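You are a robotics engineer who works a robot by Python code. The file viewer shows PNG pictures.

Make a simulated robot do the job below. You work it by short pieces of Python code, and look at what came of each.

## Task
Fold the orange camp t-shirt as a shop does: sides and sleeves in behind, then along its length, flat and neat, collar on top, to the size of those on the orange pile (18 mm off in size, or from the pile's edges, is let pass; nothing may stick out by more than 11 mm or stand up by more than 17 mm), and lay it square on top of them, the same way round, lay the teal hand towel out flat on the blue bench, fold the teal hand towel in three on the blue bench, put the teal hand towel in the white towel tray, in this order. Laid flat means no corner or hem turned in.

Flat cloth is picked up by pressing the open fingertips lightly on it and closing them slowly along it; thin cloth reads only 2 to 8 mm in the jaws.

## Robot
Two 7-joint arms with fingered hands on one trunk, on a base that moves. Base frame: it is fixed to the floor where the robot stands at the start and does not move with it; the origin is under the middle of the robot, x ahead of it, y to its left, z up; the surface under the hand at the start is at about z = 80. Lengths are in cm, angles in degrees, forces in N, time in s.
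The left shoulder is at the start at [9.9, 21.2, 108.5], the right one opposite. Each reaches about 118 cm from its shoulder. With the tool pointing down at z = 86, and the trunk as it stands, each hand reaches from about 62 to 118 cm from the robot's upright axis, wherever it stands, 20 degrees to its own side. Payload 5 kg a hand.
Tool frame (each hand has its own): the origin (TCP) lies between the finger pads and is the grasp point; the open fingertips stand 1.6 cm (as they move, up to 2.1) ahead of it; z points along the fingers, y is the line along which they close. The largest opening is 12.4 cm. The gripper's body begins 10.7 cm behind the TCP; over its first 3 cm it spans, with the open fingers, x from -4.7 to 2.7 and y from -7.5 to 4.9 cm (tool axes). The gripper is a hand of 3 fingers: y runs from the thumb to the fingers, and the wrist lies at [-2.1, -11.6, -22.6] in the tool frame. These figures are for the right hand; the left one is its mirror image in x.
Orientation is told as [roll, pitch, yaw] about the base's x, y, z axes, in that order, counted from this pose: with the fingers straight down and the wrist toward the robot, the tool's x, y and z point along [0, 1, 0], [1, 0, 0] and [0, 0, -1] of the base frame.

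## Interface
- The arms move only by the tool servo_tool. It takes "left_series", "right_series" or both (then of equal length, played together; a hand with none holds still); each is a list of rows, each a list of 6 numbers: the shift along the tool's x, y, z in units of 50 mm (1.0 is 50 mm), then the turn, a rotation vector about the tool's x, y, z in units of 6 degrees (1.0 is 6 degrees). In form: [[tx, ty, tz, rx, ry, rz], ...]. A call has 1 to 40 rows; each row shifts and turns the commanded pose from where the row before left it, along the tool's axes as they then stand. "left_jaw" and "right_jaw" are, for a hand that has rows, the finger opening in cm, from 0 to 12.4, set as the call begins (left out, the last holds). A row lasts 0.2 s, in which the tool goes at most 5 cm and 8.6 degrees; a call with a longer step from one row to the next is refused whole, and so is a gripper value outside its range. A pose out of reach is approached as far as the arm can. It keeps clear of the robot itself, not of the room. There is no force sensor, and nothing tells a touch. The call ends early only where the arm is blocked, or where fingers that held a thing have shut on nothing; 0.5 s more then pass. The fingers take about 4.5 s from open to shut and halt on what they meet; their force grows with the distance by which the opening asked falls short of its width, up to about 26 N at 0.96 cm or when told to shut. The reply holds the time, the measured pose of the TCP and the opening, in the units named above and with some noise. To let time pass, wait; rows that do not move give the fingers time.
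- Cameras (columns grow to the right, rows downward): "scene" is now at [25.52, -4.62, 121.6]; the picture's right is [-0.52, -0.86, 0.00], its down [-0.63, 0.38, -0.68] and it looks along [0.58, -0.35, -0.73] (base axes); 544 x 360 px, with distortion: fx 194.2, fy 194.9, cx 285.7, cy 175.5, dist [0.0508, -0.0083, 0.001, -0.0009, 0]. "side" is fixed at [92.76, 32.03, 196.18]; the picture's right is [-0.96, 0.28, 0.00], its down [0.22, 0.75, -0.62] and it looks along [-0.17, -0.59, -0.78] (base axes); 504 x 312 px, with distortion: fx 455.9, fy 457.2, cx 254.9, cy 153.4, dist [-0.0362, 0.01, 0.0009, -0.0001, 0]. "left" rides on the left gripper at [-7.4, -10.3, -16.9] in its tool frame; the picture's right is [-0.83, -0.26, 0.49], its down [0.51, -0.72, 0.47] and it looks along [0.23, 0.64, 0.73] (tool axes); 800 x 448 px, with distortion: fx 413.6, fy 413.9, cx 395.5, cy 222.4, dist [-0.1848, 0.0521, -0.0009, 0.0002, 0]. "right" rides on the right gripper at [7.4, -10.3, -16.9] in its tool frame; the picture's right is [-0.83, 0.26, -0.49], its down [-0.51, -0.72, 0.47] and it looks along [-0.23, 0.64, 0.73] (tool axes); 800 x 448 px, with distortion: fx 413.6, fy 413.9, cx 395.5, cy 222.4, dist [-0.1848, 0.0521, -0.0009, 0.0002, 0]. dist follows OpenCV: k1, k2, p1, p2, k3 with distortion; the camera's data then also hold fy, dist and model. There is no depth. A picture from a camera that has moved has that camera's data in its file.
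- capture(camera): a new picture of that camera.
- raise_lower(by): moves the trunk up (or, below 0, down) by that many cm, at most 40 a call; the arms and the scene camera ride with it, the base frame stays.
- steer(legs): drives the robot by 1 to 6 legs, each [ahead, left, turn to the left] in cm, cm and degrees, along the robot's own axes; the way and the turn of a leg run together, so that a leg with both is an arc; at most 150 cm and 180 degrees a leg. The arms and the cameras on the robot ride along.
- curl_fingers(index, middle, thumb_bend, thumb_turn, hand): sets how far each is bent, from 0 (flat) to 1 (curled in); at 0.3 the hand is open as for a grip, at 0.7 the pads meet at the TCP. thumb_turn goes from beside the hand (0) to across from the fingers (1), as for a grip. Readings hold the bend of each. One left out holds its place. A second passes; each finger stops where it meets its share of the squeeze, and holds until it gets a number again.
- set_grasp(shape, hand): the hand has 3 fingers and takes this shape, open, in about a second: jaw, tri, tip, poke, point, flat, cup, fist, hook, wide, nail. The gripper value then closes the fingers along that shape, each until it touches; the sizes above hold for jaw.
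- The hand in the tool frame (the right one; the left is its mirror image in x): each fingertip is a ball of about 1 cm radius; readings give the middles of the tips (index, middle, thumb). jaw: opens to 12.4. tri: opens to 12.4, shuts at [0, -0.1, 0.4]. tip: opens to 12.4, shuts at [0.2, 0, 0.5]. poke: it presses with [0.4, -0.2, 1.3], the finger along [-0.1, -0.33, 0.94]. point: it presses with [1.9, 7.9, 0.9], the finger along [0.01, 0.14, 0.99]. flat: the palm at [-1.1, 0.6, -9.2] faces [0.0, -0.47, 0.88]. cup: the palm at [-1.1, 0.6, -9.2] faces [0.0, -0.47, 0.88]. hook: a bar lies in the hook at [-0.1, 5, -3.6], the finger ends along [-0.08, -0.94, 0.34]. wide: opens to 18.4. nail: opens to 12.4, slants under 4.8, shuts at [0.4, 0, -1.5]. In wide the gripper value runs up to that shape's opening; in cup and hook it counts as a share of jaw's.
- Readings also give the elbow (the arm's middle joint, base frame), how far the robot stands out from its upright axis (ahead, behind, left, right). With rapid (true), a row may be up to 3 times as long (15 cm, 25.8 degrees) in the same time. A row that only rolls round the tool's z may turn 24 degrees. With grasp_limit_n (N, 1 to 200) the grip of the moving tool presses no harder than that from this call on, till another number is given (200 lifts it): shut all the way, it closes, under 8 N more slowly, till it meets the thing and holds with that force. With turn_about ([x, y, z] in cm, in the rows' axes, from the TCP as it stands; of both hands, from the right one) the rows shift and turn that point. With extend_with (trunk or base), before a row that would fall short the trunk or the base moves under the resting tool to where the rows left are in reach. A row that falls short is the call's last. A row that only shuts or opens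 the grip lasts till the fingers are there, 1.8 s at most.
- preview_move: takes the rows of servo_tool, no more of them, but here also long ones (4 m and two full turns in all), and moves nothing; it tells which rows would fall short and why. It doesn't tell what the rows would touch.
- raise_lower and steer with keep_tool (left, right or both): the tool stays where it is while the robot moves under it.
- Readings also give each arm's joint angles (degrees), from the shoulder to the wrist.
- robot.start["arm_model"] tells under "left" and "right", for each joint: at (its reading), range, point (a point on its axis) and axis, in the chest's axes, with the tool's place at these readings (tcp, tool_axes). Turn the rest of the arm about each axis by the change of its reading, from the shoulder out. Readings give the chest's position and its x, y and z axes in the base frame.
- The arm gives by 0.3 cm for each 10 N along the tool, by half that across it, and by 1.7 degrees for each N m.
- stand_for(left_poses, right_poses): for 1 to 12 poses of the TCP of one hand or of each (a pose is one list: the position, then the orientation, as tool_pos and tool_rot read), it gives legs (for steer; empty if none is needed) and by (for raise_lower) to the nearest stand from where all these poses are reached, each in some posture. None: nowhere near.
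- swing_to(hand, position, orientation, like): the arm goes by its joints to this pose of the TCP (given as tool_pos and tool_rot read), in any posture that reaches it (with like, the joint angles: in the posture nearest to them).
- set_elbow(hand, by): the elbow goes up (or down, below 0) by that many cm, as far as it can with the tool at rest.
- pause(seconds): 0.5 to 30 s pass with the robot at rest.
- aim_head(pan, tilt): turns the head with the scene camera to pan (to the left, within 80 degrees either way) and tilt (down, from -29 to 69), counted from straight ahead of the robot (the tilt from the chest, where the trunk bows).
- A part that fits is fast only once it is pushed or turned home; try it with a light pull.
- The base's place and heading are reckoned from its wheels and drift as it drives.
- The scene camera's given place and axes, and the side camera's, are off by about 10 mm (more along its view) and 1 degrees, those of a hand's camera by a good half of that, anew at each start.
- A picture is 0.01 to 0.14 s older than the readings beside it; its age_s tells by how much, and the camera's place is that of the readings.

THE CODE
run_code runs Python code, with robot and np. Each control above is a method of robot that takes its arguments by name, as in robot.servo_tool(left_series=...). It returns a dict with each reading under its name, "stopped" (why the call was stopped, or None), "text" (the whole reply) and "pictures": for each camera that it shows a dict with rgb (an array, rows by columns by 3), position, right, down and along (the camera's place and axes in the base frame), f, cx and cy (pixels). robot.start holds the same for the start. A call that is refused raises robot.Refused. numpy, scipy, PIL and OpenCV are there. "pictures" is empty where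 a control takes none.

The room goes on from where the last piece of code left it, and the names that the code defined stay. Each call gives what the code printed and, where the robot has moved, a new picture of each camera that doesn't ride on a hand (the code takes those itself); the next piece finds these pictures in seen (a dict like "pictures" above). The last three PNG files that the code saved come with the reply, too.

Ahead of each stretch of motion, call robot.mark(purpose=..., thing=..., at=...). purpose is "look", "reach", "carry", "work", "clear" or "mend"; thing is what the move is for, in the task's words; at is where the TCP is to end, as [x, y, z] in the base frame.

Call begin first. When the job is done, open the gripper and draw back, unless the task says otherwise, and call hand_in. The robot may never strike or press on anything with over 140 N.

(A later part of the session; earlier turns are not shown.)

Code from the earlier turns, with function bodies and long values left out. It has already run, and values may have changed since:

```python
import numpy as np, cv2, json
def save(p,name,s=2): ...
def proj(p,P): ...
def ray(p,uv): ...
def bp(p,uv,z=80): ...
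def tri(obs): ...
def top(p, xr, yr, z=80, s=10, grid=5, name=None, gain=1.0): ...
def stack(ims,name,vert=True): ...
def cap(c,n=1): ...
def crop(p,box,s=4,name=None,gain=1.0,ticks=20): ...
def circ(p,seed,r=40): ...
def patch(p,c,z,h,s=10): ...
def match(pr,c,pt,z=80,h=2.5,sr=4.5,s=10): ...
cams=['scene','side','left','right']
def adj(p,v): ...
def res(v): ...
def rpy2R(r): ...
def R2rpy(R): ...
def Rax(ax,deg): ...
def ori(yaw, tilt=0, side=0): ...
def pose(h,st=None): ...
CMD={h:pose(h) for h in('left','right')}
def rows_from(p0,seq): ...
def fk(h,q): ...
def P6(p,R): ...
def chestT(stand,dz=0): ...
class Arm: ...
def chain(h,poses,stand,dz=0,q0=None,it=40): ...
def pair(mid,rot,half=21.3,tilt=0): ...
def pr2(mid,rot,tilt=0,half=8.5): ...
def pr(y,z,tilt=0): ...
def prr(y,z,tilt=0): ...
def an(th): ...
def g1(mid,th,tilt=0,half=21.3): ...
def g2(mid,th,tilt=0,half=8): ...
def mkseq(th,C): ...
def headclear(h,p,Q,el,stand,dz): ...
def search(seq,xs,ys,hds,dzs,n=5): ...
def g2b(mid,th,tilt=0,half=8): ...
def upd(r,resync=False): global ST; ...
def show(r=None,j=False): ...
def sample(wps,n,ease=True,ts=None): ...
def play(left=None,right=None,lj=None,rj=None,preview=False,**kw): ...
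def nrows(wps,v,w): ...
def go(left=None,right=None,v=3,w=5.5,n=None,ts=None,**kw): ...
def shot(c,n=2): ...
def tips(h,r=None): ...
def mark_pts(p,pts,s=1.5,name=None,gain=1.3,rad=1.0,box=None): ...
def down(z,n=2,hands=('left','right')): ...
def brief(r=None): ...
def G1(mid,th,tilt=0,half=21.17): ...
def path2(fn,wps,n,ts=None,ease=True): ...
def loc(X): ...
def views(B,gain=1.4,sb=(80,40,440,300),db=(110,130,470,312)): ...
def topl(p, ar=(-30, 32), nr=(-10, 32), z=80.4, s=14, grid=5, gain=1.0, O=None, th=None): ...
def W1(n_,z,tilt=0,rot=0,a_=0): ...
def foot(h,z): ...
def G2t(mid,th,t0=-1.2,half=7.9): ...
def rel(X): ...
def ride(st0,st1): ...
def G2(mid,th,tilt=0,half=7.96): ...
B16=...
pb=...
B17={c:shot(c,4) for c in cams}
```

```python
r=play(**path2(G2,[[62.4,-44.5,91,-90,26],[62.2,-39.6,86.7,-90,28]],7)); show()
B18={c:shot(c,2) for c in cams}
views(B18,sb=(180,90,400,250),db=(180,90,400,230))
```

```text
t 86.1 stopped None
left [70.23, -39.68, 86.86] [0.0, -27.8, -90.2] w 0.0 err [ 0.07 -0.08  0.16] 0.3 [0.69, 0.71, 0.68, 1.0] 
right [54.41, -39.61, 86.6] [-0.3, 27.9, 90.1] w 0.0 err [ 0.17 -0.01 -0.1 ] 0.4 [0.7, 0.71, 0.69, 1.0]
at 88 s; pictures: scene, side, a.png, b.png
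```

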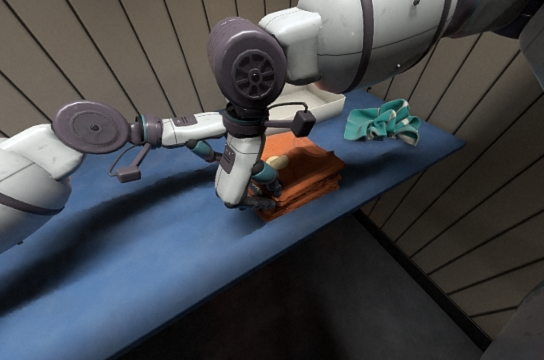

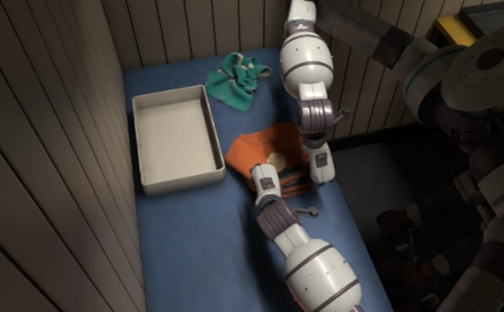

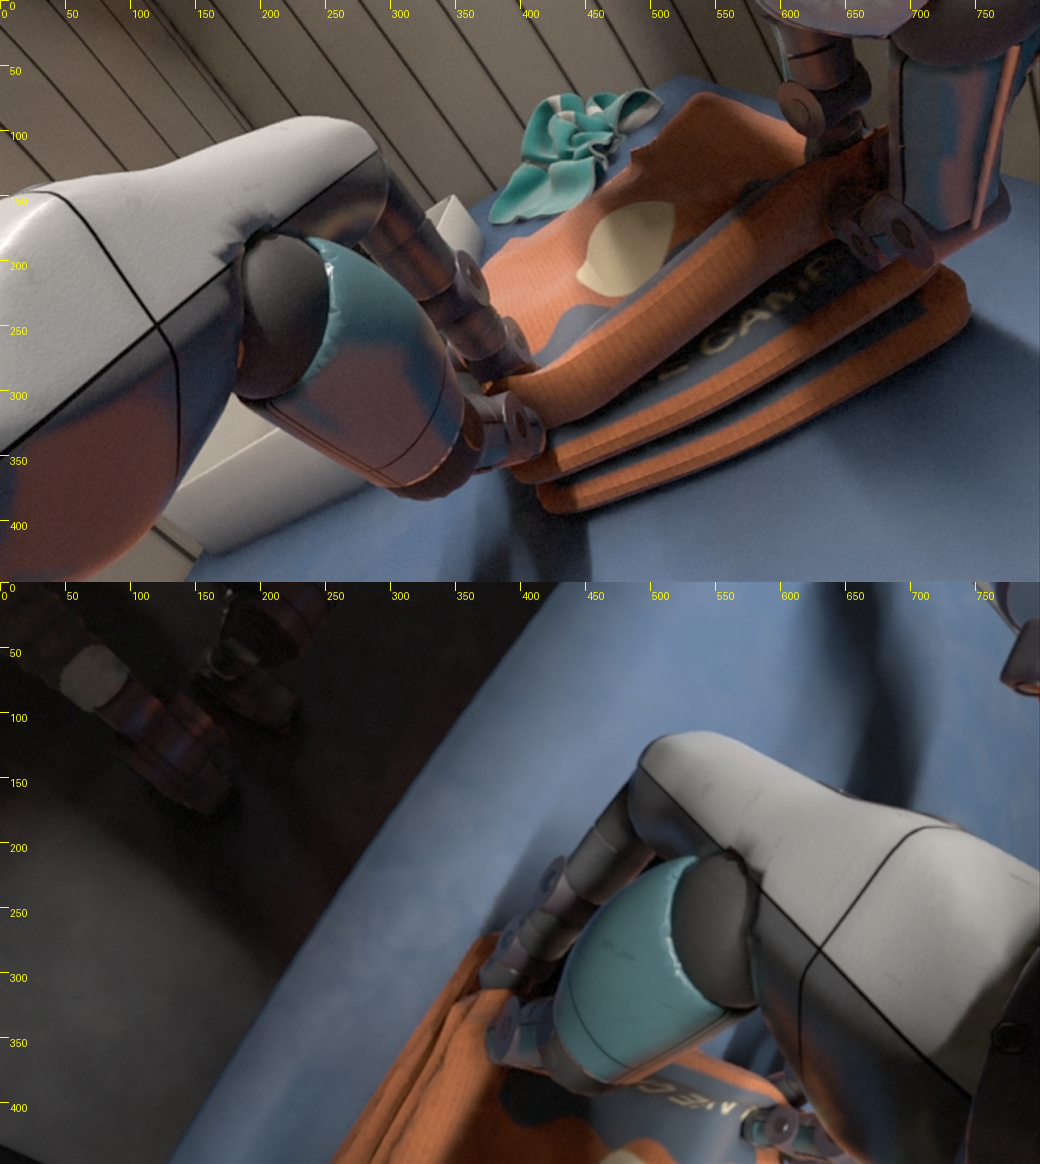

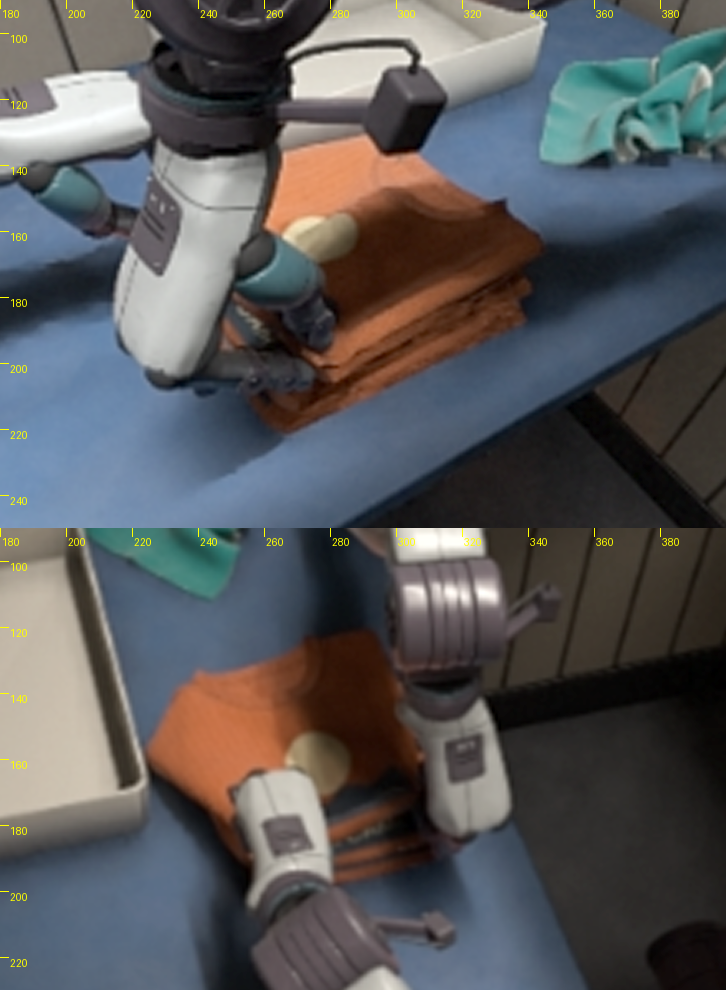

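```python
robot.mark(purpose='clear',thing='orange camp t-shirt',at=[70.2,-34,102])
r=play(**path2(G2,[[62.2,-39.6,86.7,-90,28],[62.2,-39.2,87.1,-90,28]],5),lj=3.0,rj=3.0)
gl=(np.array([74,-32,104]),ori(-80,-5)); gr=(np.array([54,-50,106]),ori(60,5))
w=G2([62.2,-35.3,90],-90,26)
r=go(left=[w[0],(np.array([71,-33,97]),ori(-88,-15)),gl],right=[w[1],(np.array([54,-38,98]),ori(85,15)),gr],n=15,ts=[0,1,2,3.3],lj=4.5,rj=4.5); show(j=True)
B19={c:shot(c,3) for c in cams}
views(B19,sb=(180,90,400,250),db=(180,90,400,230))
stack([top(B19[c],(48,82),(-68,-33),z=85.5,s=14,grid=2,gain=1.3) for c in('scene','left','right','side')],'c.png',False)
```

```text
t 94.1 stopped None
left [74.15, -32.1, 104.03] [-0.2, -4.7, -79.9] w 4.34 err [ 0.15 -0.1   0.03] 0.4 [0.56, 0.56, 0.56, 1.0] ([129.2, 35.2, -72.9, 104.8, 102.6, -66.1, -7.0], [58.5, 20.7, 111.81])
right [54.27, -50.08, 105.92] [0.3, 5.0, 60.0] w 4.23 err [ 0.27 -0.08 -0.08] 0.3 [0.55, 0.55, 0.56, 1.0] ([-22.2, 101.1, 87.6, 131.7, 117.7, -75.0, -5.5], [24.4, -91.61, 115.2])
at 94 s; pictures: scene, side, a.png, b.png, c.png
```

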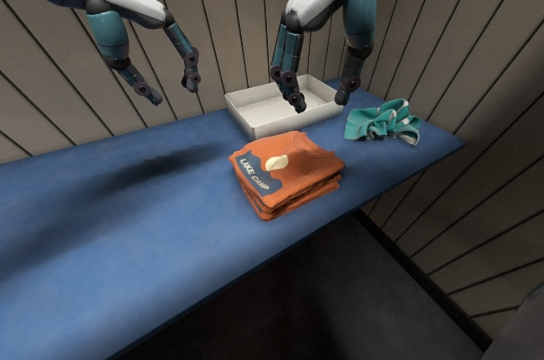

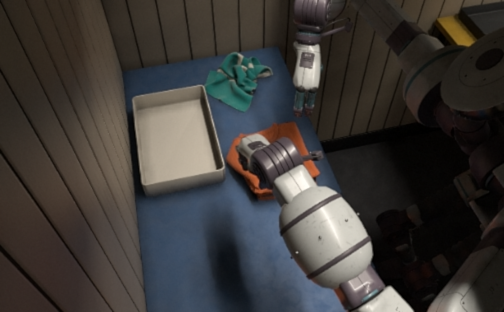

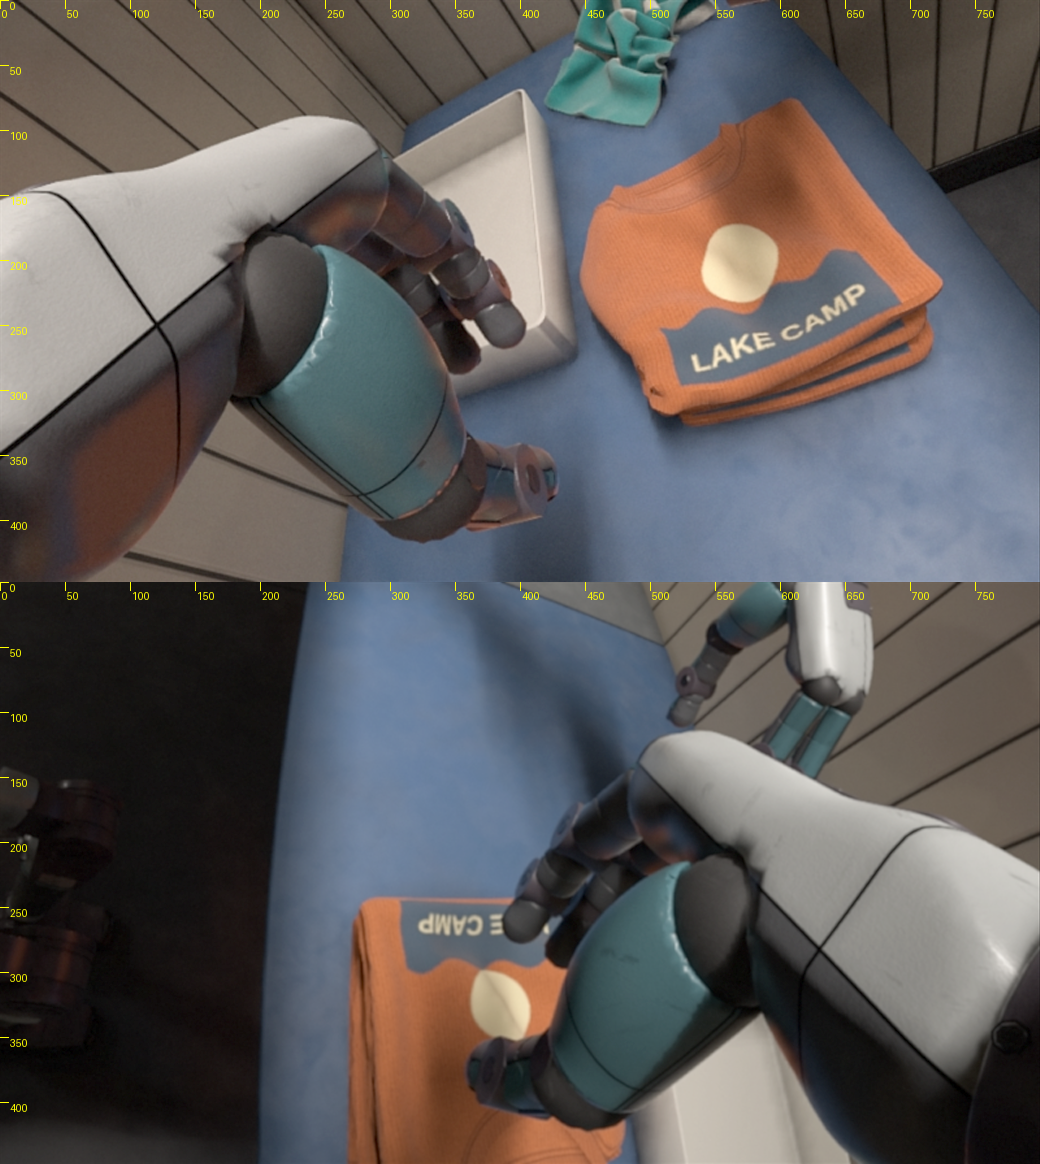

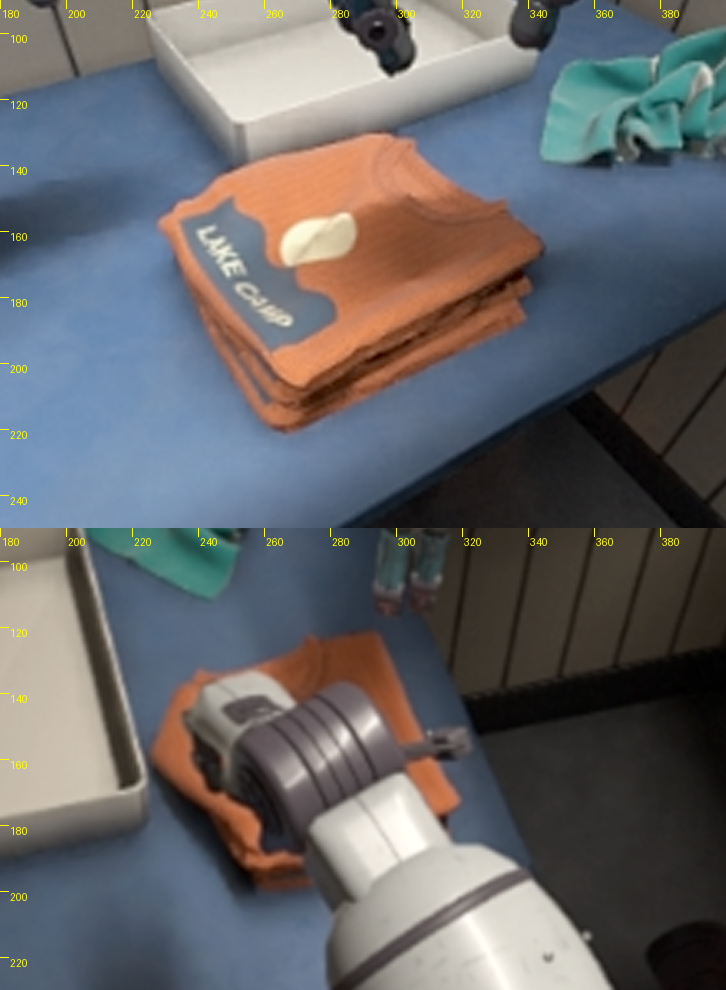

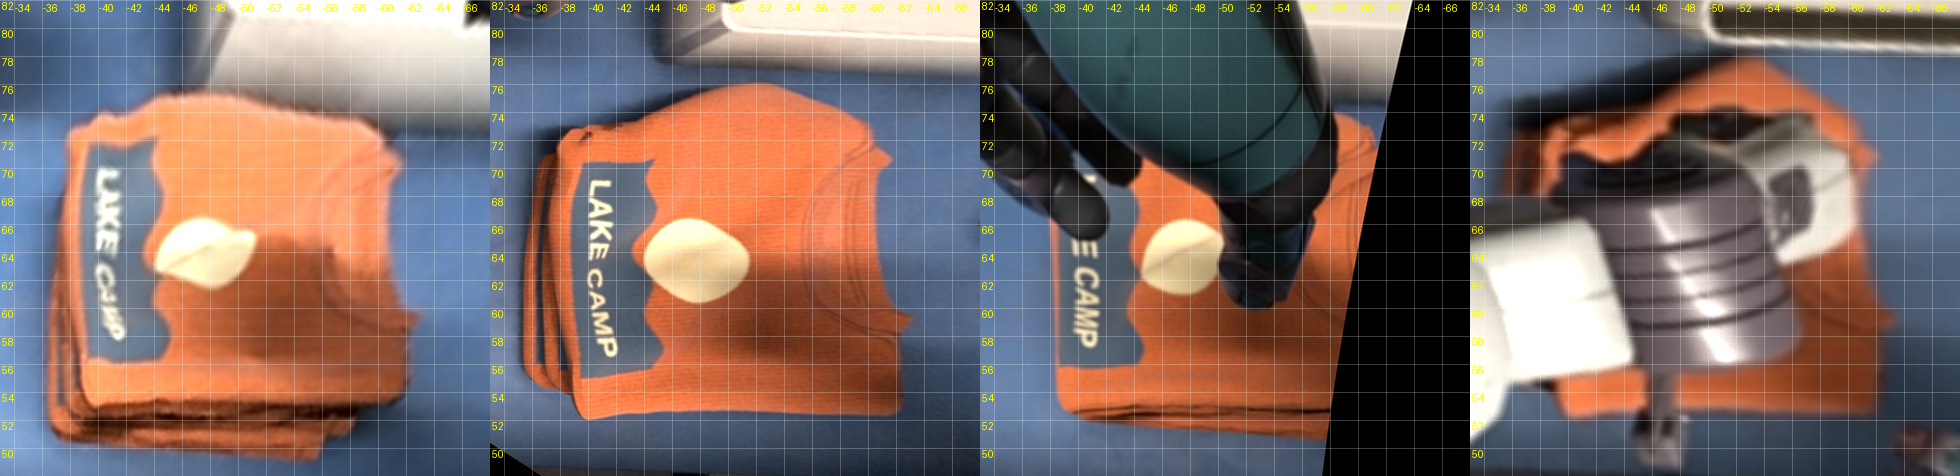

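```python
crop(B19['left'],(430,60,740,340),4,'a.png',gain=1.2)
crop(B19['scene'],(220,120,350,230),9,'b.png',gain=1.3)
stack([crop(B19['right'],(250,230,500,448),4,gain=1.4),crop(B19['side'],(215,110,325,205),8,gain=1.4)],'c.png',False)
```

```text
at 94 s; pictures: a.png, b.png, c.png
```

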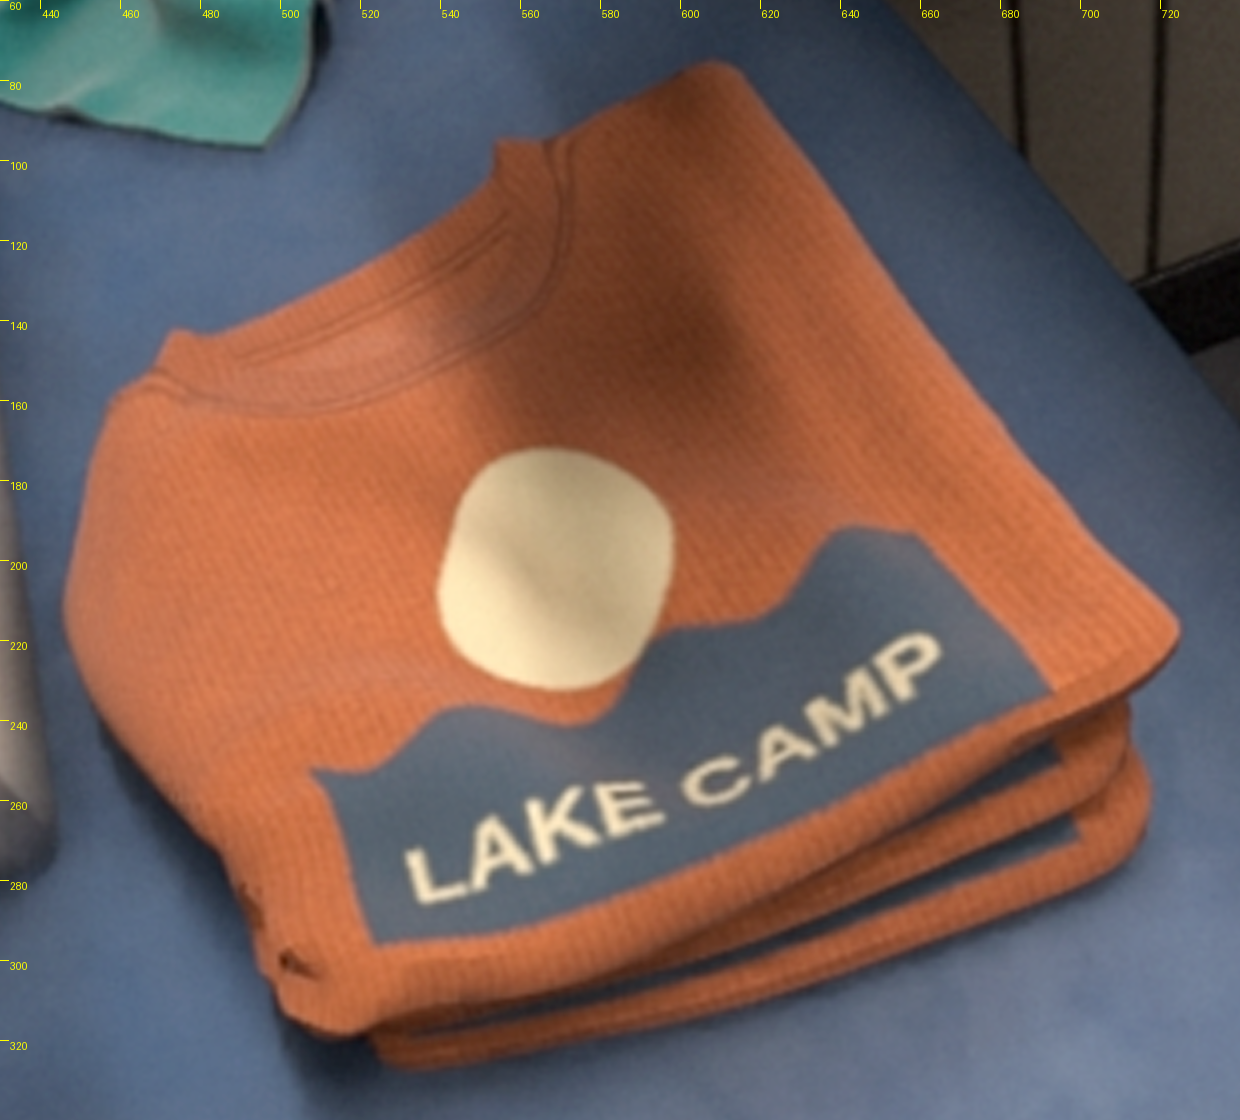

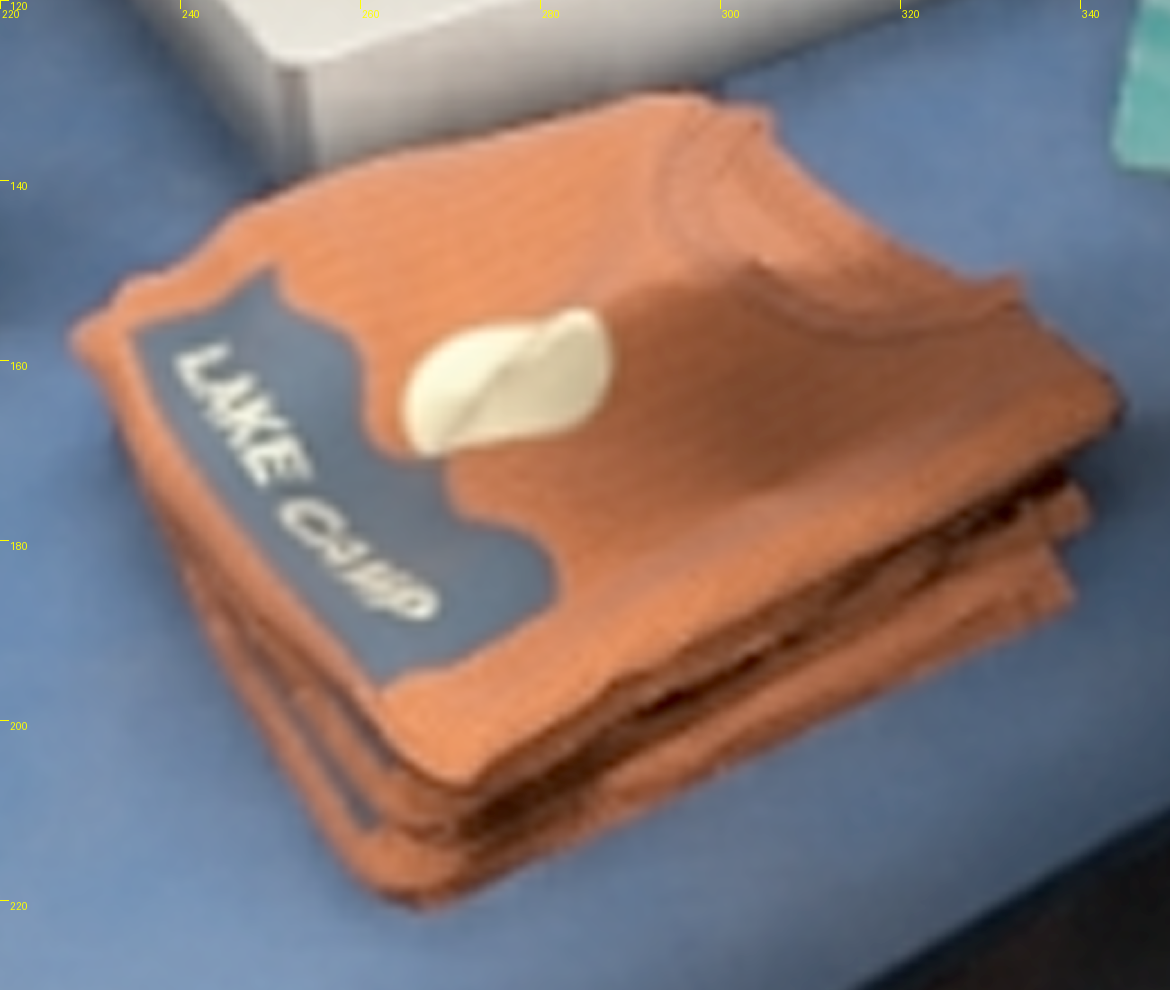

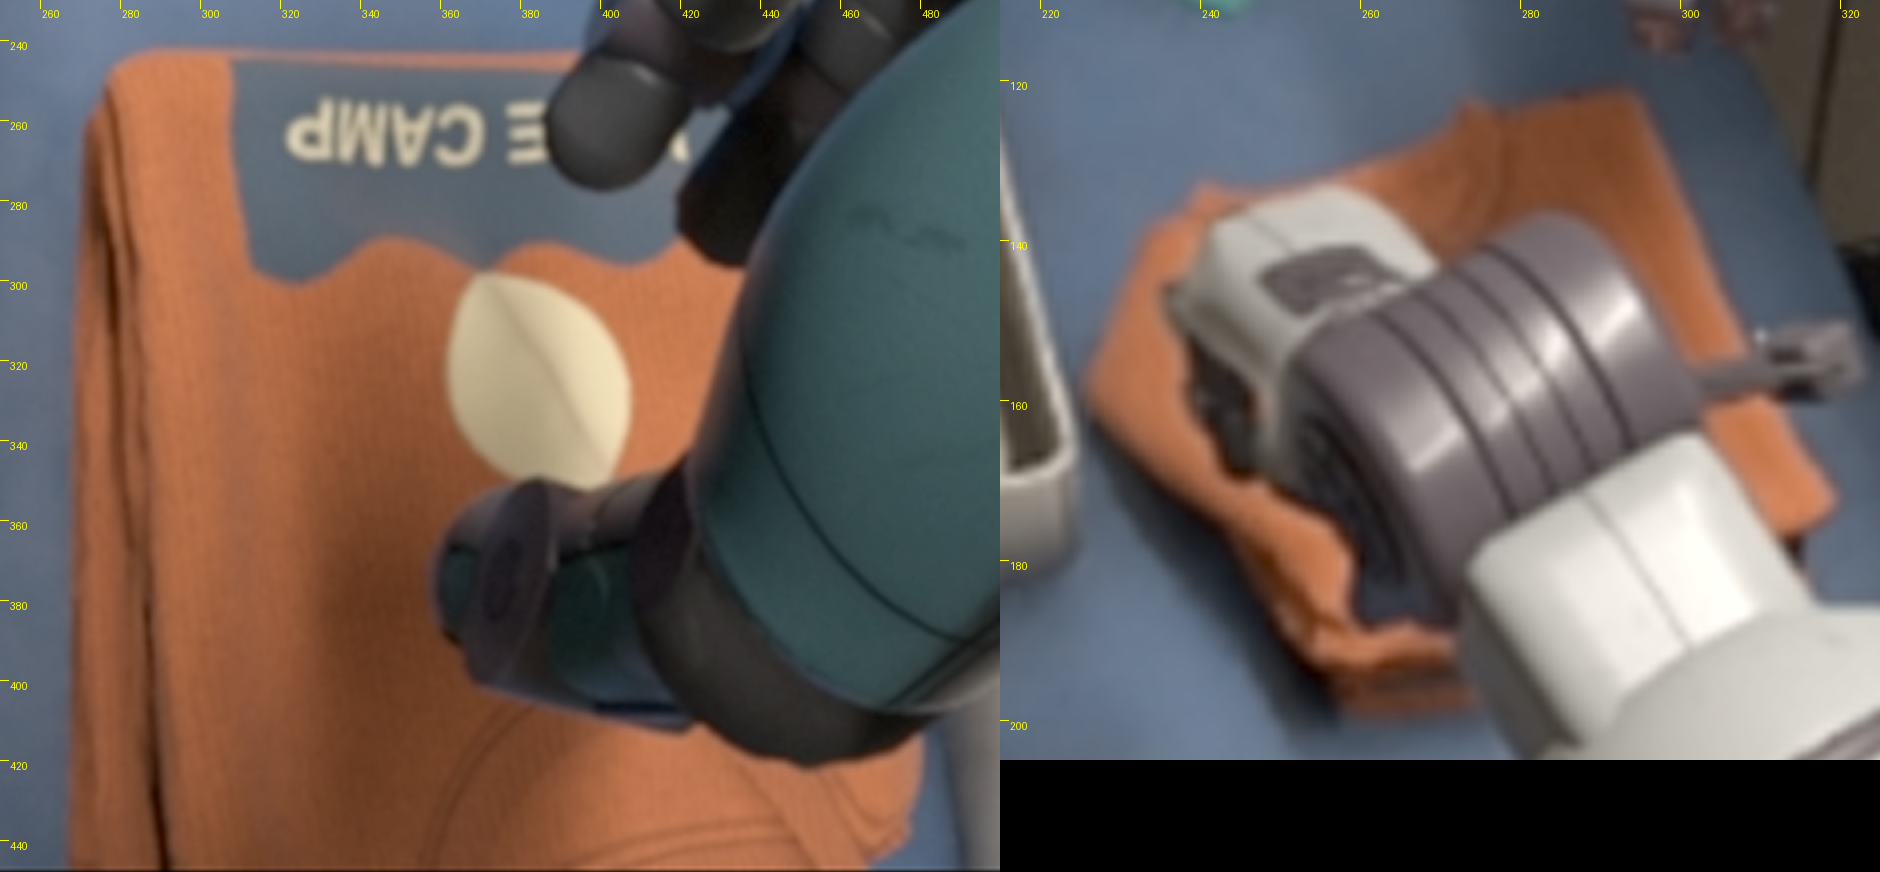

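```python
for k,o in {'shNear':[('left',(610,76)),('scene',(345,165)),('side',(294,121.5))],'colNear':[('left',(554,94.5)),('scene',(333,150.5)),('side',(274,122.3))],
'colFar':[('left',(472,142)),('scene',(306,132)),('side',(240,132.5)),('right',(478,438))],'seamFar':[('left',(468,152)),('scene',(300,131.5)),('right',(474,424))],
'seamNear':[('left',(570,95)),('scene',(334.5,154.5)),('side',(277.5,123.5))],
'lobe':[('left',(446,210)),('side',(225.5,158))],'pTR':[('left',(659,193)),('scene',(282,186)),('right',(313,297))],'pTL':[('left',(507,252)),('scene',(250.3,149.3))],
'pBR':[('left',(693,233)),('scene',(262,196.5)),('right',(307.5,245))],'circtop':[('left',(570,172)),('scene',(286.5,156)),('right',(398,353))],'circbot':[('left',(575,232)),('scene',(267,170.5)),('right',(371,298))]}.items():
    X,e=tri([(B19[c],uv) for c,uv in o]); print(k,X.round(1),e)
def H2(y,z,tilt=0,x=63,half=7):
    return (np.array([x+half,y,z]),ori(-90,-tilt)),(np.array([x-half,y,z]),ori(90,tilt))
sq=[H2(-57,95),H2(-57,87),H2(-42,104,10),H2(-15,95,25,66),H2(10,83,28,68),H2(-33,82,0,68),H2(-10,100,10,68),H2(10,85,25,68),H2(10,108,0,68),H2(-38,108,-10),H2(-60,88,-28)]
for stand in[(5.9,-22.8,-1.9),(5.9,-32,-1.9),(5.9,-35,-10)]:
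    for i,h in enumerate(('left','right')): print(stand,h,[(float(o[1]),o[2]) for o in chain(h,[s[i] for s in sq],stand)])
r=go(left=[s[0] for s in sq[:5]],right=[s[1] for s in sq[:5]],n=39,preview=True)
```

```text
shNear [ 53.  -60.8  86.5] [0.03, 0.06, 0.08]
colNear [ 59.3 -62.9  85.8] [0.09, 0.16, 0.16]
colFar [ 70.9 -61.1  86.4] [0.33, 1.25, 0.37, 1.3]
seamFar [ 71.3 -59.4  86.5] [0.16, 0.85, 0.74]
seamNear [ 58.  -62.3  85.4] [0.31, 0.08, 0.28]
lobe [ 77.3 -56.9  81.3] [0.08, 0.08]
pTR [ 55.9 -44.3  86.1] [0.19, 0.21, 0.16]
pTL [ 70.4 -43.6  87.1] [0.05, 0.05]
pBR [ 55.5 -39.   86.7] [0.16, 0.15, 0.15]
circtop [ 62.8 -50.1  87.3] [0.91, 0.15, 0.94]
circbot [ 63.5 -44.4  84.5] [0.5, 0.12, 0.6]
(5.9, -22.8, -1.9) left [(0.0, 27), (0.0, 27), (0.0, 41), (0.0, 35), (0.0, 28), (0.0, 43), (0.0, 35), (0.0, 30), (0.0, 18), (0.0, 29), (0.0, 10)]
(5.9, -22.8, -1.9) right [(0.0, 21), (0.0, 20), (0.0, 17), (11.9, 0), (49.7, 0), (0.0, 18), (10.9, 0), (47.8, 0), (34.4, 0), (0.0, 18), (0.0, 13)]
(5.9, -32, -1.9) left [(0.0, 37), (0.0, 38), (0.0, 36), (0.0, 37), (0.0, 21), (0.0, 39), (0.0, 31), (0.0, 23), (0.0, 13), (0.0, 28), (0.0, 22)]
(5.9, -32, -1.9) right [(0.0, 16), (0.0, 14), (0.0, 17), (24.5, 0), (62.2, 0), (0.0, 10), (23.9, 0), (60.4, 0), (47.1, 0), (0.0, 17), (0.0, 11)]
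(5.9, -35, -10) left [(0.0, 38), (0.0, 37), (0.0, 30), (0.0, 35), (0.0, 19), (0.0, 33), (0.0, 31), (0.0, 24), (0.0, 10), (0.0, 26), (0.0, 29)]
(5.9, -35, -10) right [(0.0, 18), (0.0, 17), (0.0, 6), (38.1, 0), (75.5, 0), (2.8, 0), (38.1, 0), (73.6, 0), (60.1, 0), (0.0, 11), (0.0, 9)]
right hand would fall short: row 25, 26, 27, 28, 29, 30, 31, 32, 33, 34, 35, 36, 37, 38, 39 (row 25: joint 2 at its end (1 is at the shoulder); short by 2.7 cm and 1.0 degrees; the last pose is in reach with the trunk moved by 5.0 cm; with extend_with the robot looks for a place from which the rows are in reach)
left fingertips at the last pose, as now bent (base frame): [[74.3, 6.9, 84.2], [76.7, 6.9, 84.2], [75.0, 12.7, 81.3]]
right fingertips at the last pose, as now bent (base frame): [[60.2, 12.6, 81.0], [62.6, 12.6, 81.0], [61.1, 6.9, 84.1]]
at 94 s; pictures: scene, side
```

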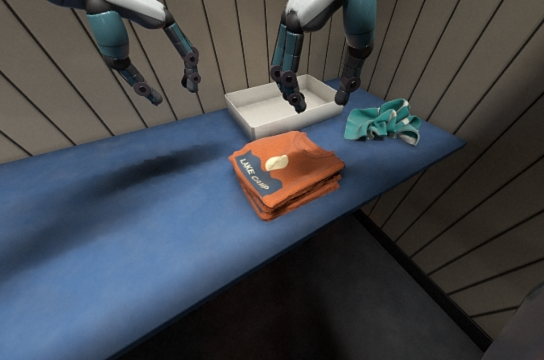

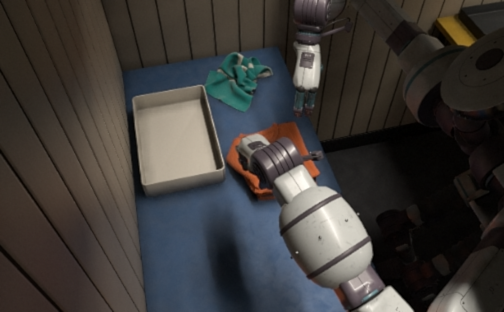

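```python
def G3(mid,th,tilt=0,half=6.6):
    a,n=an(th); mid=np.array(mid,float); return (mid+half*n,ori(th,-tilt)),(mid-half*n,ori(180+th,tilt))
robot.mark(purpose='mend',thing='orange camp t-shirt',at=[69.5,-56.7,86.5])
w=G3([62.8,-56.7,94],-90); w2=G3([62.8,-56.7,88.5],-90)
r=go(left=[w[0],w2[0]],right=[w[1],w2[1]],n=14,ts=[0,2.4,3.4],lj=5,rj=5); brief()
for z in(87.3,86.8,86.4):
    down(z,2); brief()
B20={c:shot(c,2) for c in cams}
views(B20,sb=(180,90,400,250),db=(180,90,400,230))
```

```text
l z88.50 e[ 0.09 -0.07  0.09] rot[-0.1, 0.1, -89.7] w4.90 tz[88.12 88.09 88.33] | r z88.50 e[ 0.27  0.01 -0.03] rot[0.0, -0.1, 90.1] w4.76 tz[87.98 88.03 88.  ]
l z87.30 e[ 0.09 -0.03  0.06] rot[-0.1, 0.2, -89.7] w4.90 tz[86.88 86.86 87.1 ] | r z87.30 e[ 0.27  0.   -0.09] rot[0.0, -0.1, 90.1] w4.76 tz[86.72 86.77 86.74]
l z86.80 e[ 0.09 -0.03  0.11] rot[-0.1, 0.2, -89.7] w4.90 tz[86.43 86.41 86.65] | r z86.80 e[ 0.27  0.03 -0.02] rot[0.0, -0.1, 90.1] w4.76 tz[86.29 86.34 86.31]
l z86.40 e[ 0.06 -0.02  0.12] rot[-0.1, 0.2, -89.7] w4.90 tz[86.04 86.02 86.26] | r z86.40 e[0.25 0.05 0.1 ] rot[-0.1, -0.2, 90.2] w4.90 tz[86.01 86.12 86.03]
at 100 s; pictures: scene, side, a.png, b.png
```

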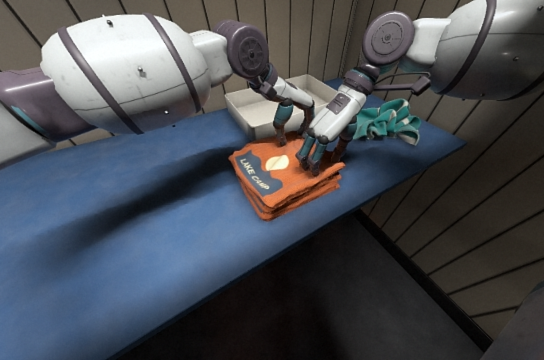

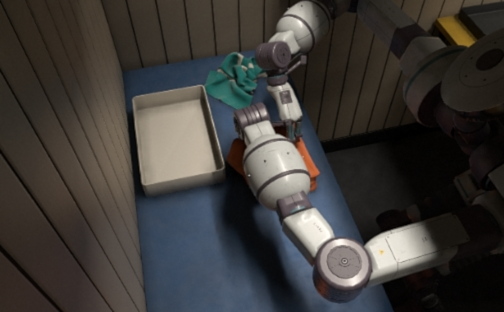

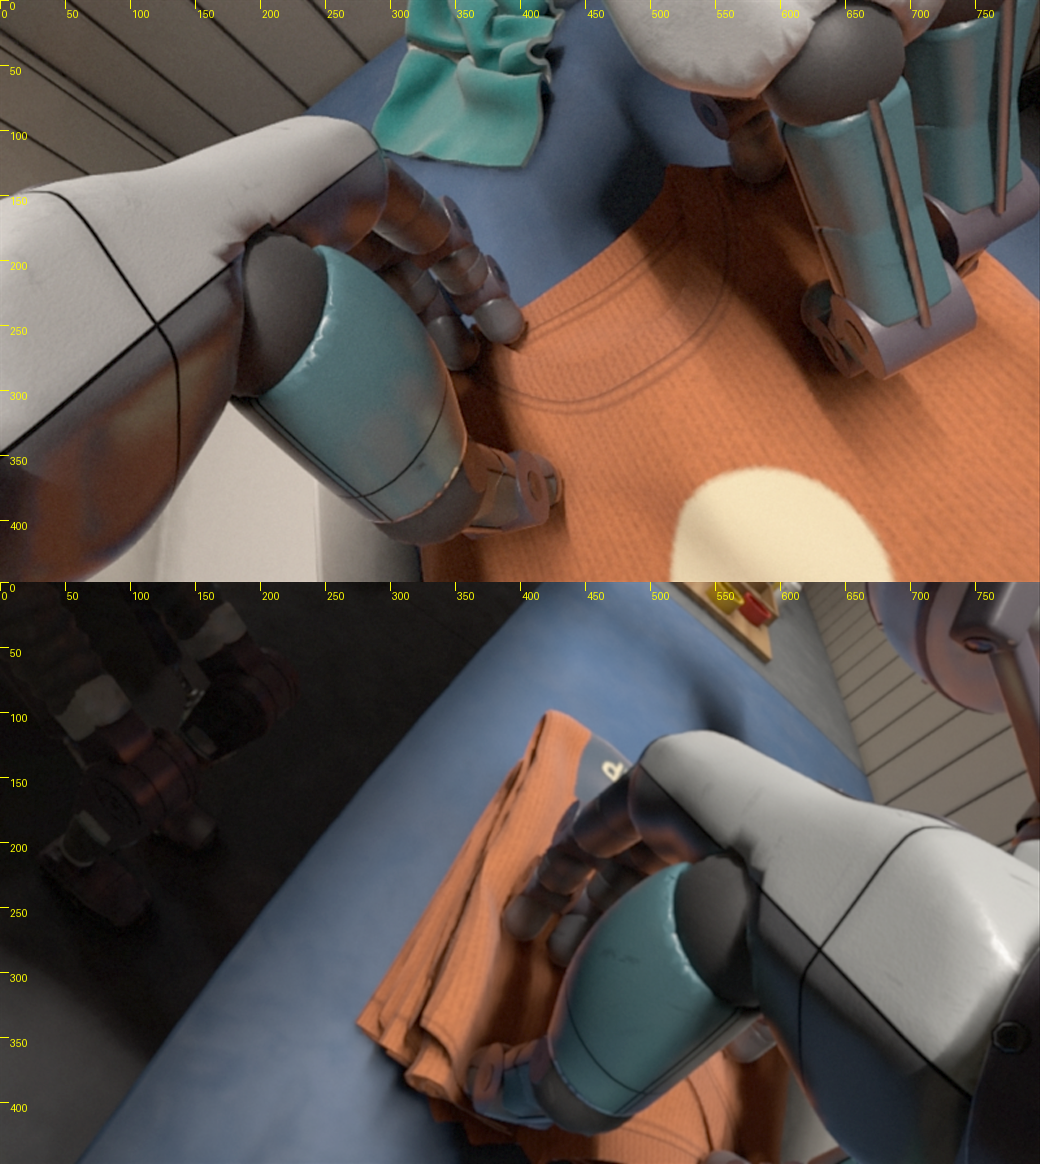

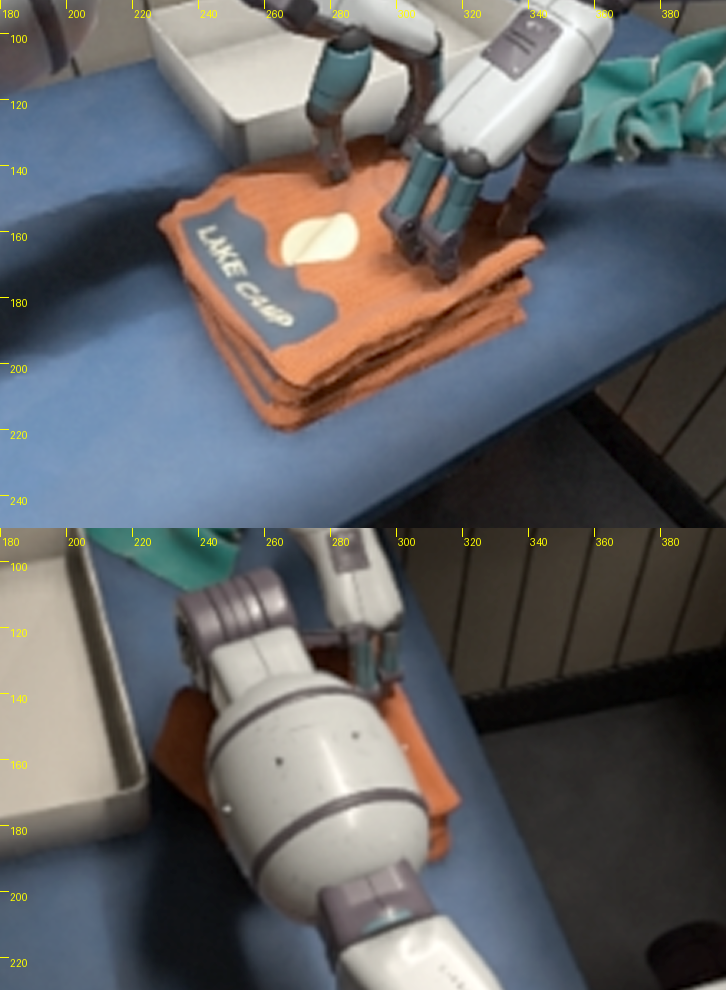

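```python
down({'left':86.0},1); brief()
r=play(left=[CMD['left']]*10,right=[CMD['right']]*10,lj=0,rj=0); brief()
w=G3([62.8,-55.5,93],-90,3)
r=go(left=[w[0]],right=[w[1]],n=6); brief()
B21={c:shot(c,2) for c in cams}
views(B21,sb=(180,70,400,250),db=(180,90,400,230))
```

```text
l z86.00 e[ 0.07 -0.04  0.4 ] rot[0.0, 0.4, -89.7] w4.79 tz[85.91 85.89 86.07] | r z86.40 e[0.25 0.04 0.09] rot[-0.1, -0.2, 90.1] w5.11 tz[86.12 86.03 86.14]
l z86.00 e[0.03 0.01 0.32] rot[-0.1, 0.3, -89.7] w0.00 tz[85.91 86.02 85.96] | r z86.40 e[0.22 0.03 0.13] rot[-0.1, -0.1, 90.1] w0.00 tz[86.04 86.   86.28]
l z93.00 e[ 0.09 -0.05  0.14] rot[0.1, -3.0, -90.0] w0.00 tz[92.72 92.84 92.66] | r z93.00 e[ 0.23 -0.01 -0.04] rot[0.1, 2.9, 90.1] w0.00 tz[92.43 92.38 92.77]
at 107 s; pictures: scene, side, a.png, b.png
```

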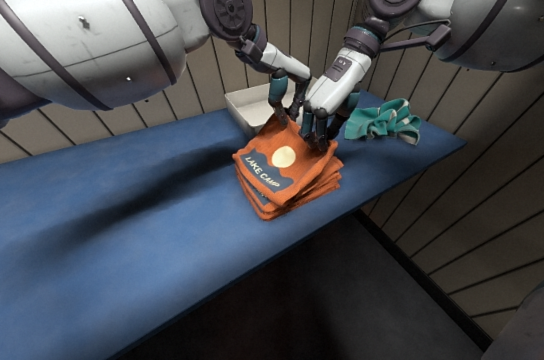

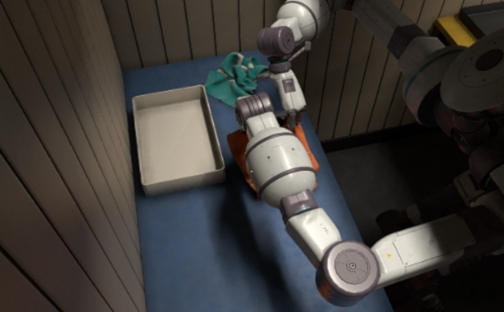

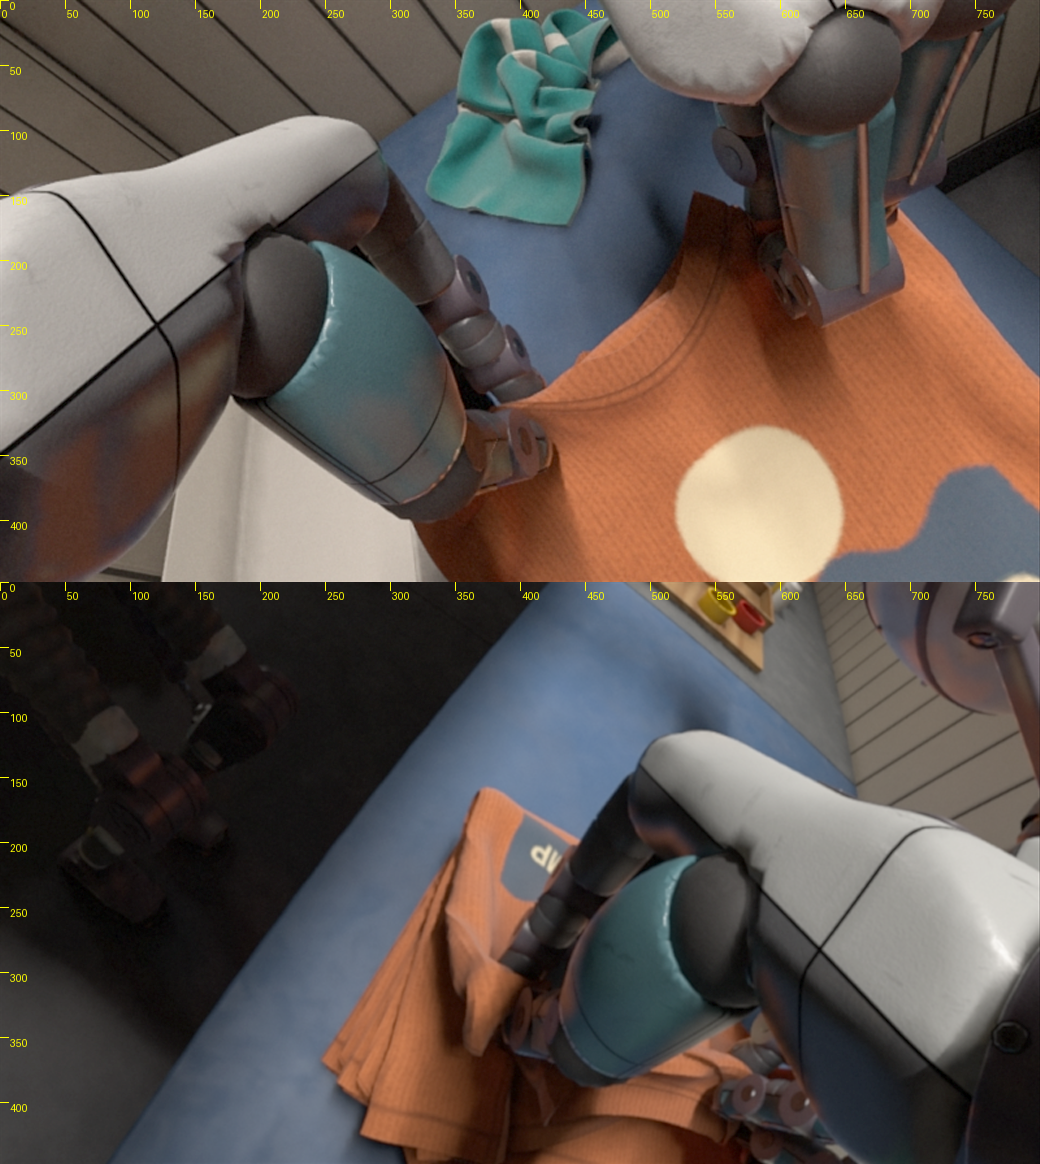

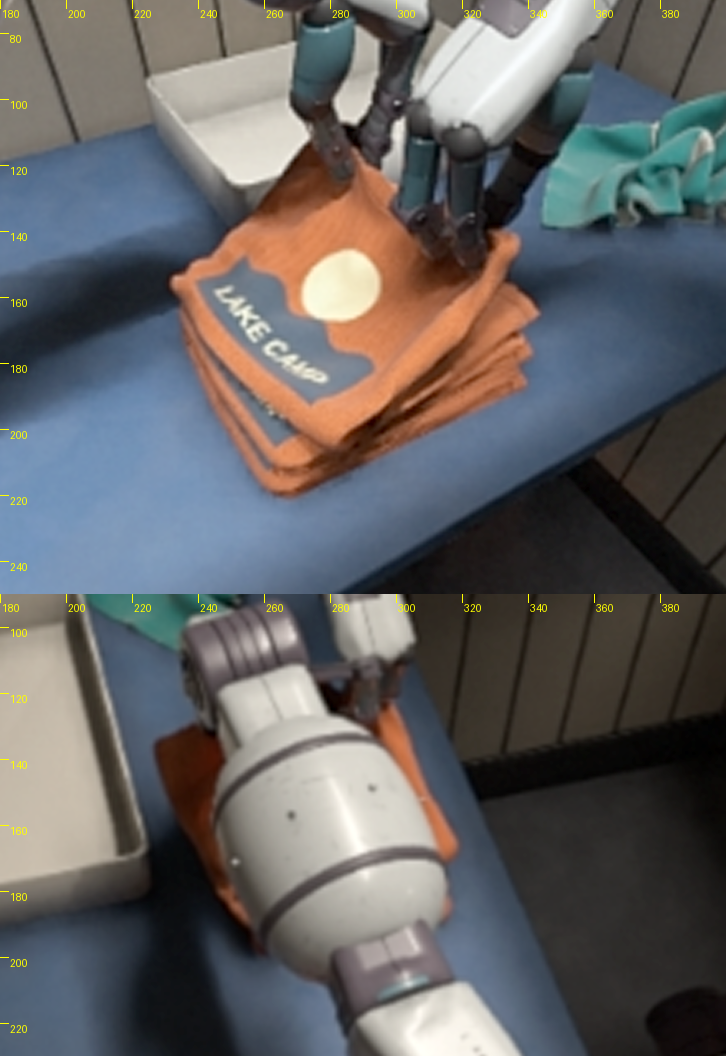

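```python
show()
robot.mark(purpose='mend',thing='orange camp t-shirt',at=[69.5,-39,103])
pp=path2(G3,[[62.8,-55.5,93,-90,3],[62.8,-48.5,100.5,-90,6],[62.8,-38.5,103.5,-90,10]],11)
r=play(**pp); show(j=True)
B22={c:shot(c,2) for c in cams}
views(B22,sb=(160,30,400,250),db=(160,70,400,230))
```

```text
t 107.2 stopped None
left [69.49, -55.55, 93.14] [0.1, -3.0, -90.0] w 0.0 err [ 0.09 -0.05  0.14] 0.1 [0.71, 0.72, 0.62, 1.0] 
right [56.43, -55.51, 92.96] [0.1, 2.9, 90.1] w 0.0 err [ 0.23 -0.01 -0.04] 0.2 [0.7, 0.7, 0.7, 1.0] 
t 110.2 stopped None
left [69.49, -38.58, 103.59] [-0.1, -9.8, -89.8] w 0.0 err [ 0.09 -0.08  0.09] 0.3 [0.71, 0.72, 0.62, 1.0] ([125.9, 30.5, -70.6, 106.9, 104.2, -62.4, -11.2], [60.4, 17.1, 109.5])
right [56.4, -38.57, 103.4] [0.0, 9.7, 90.0] w 0.0 err [ 0.2  -0.07 -0.1 ] 0.3 [0.7, 0.7, 0.7, 1.0] ([-26.5, 120.9, 85.8, 127.3, 123.7, -71.7, -24.2], [38.4, -84.97, 121.01])
at 111 s; pictures: scene, side, a.png, b.png
```

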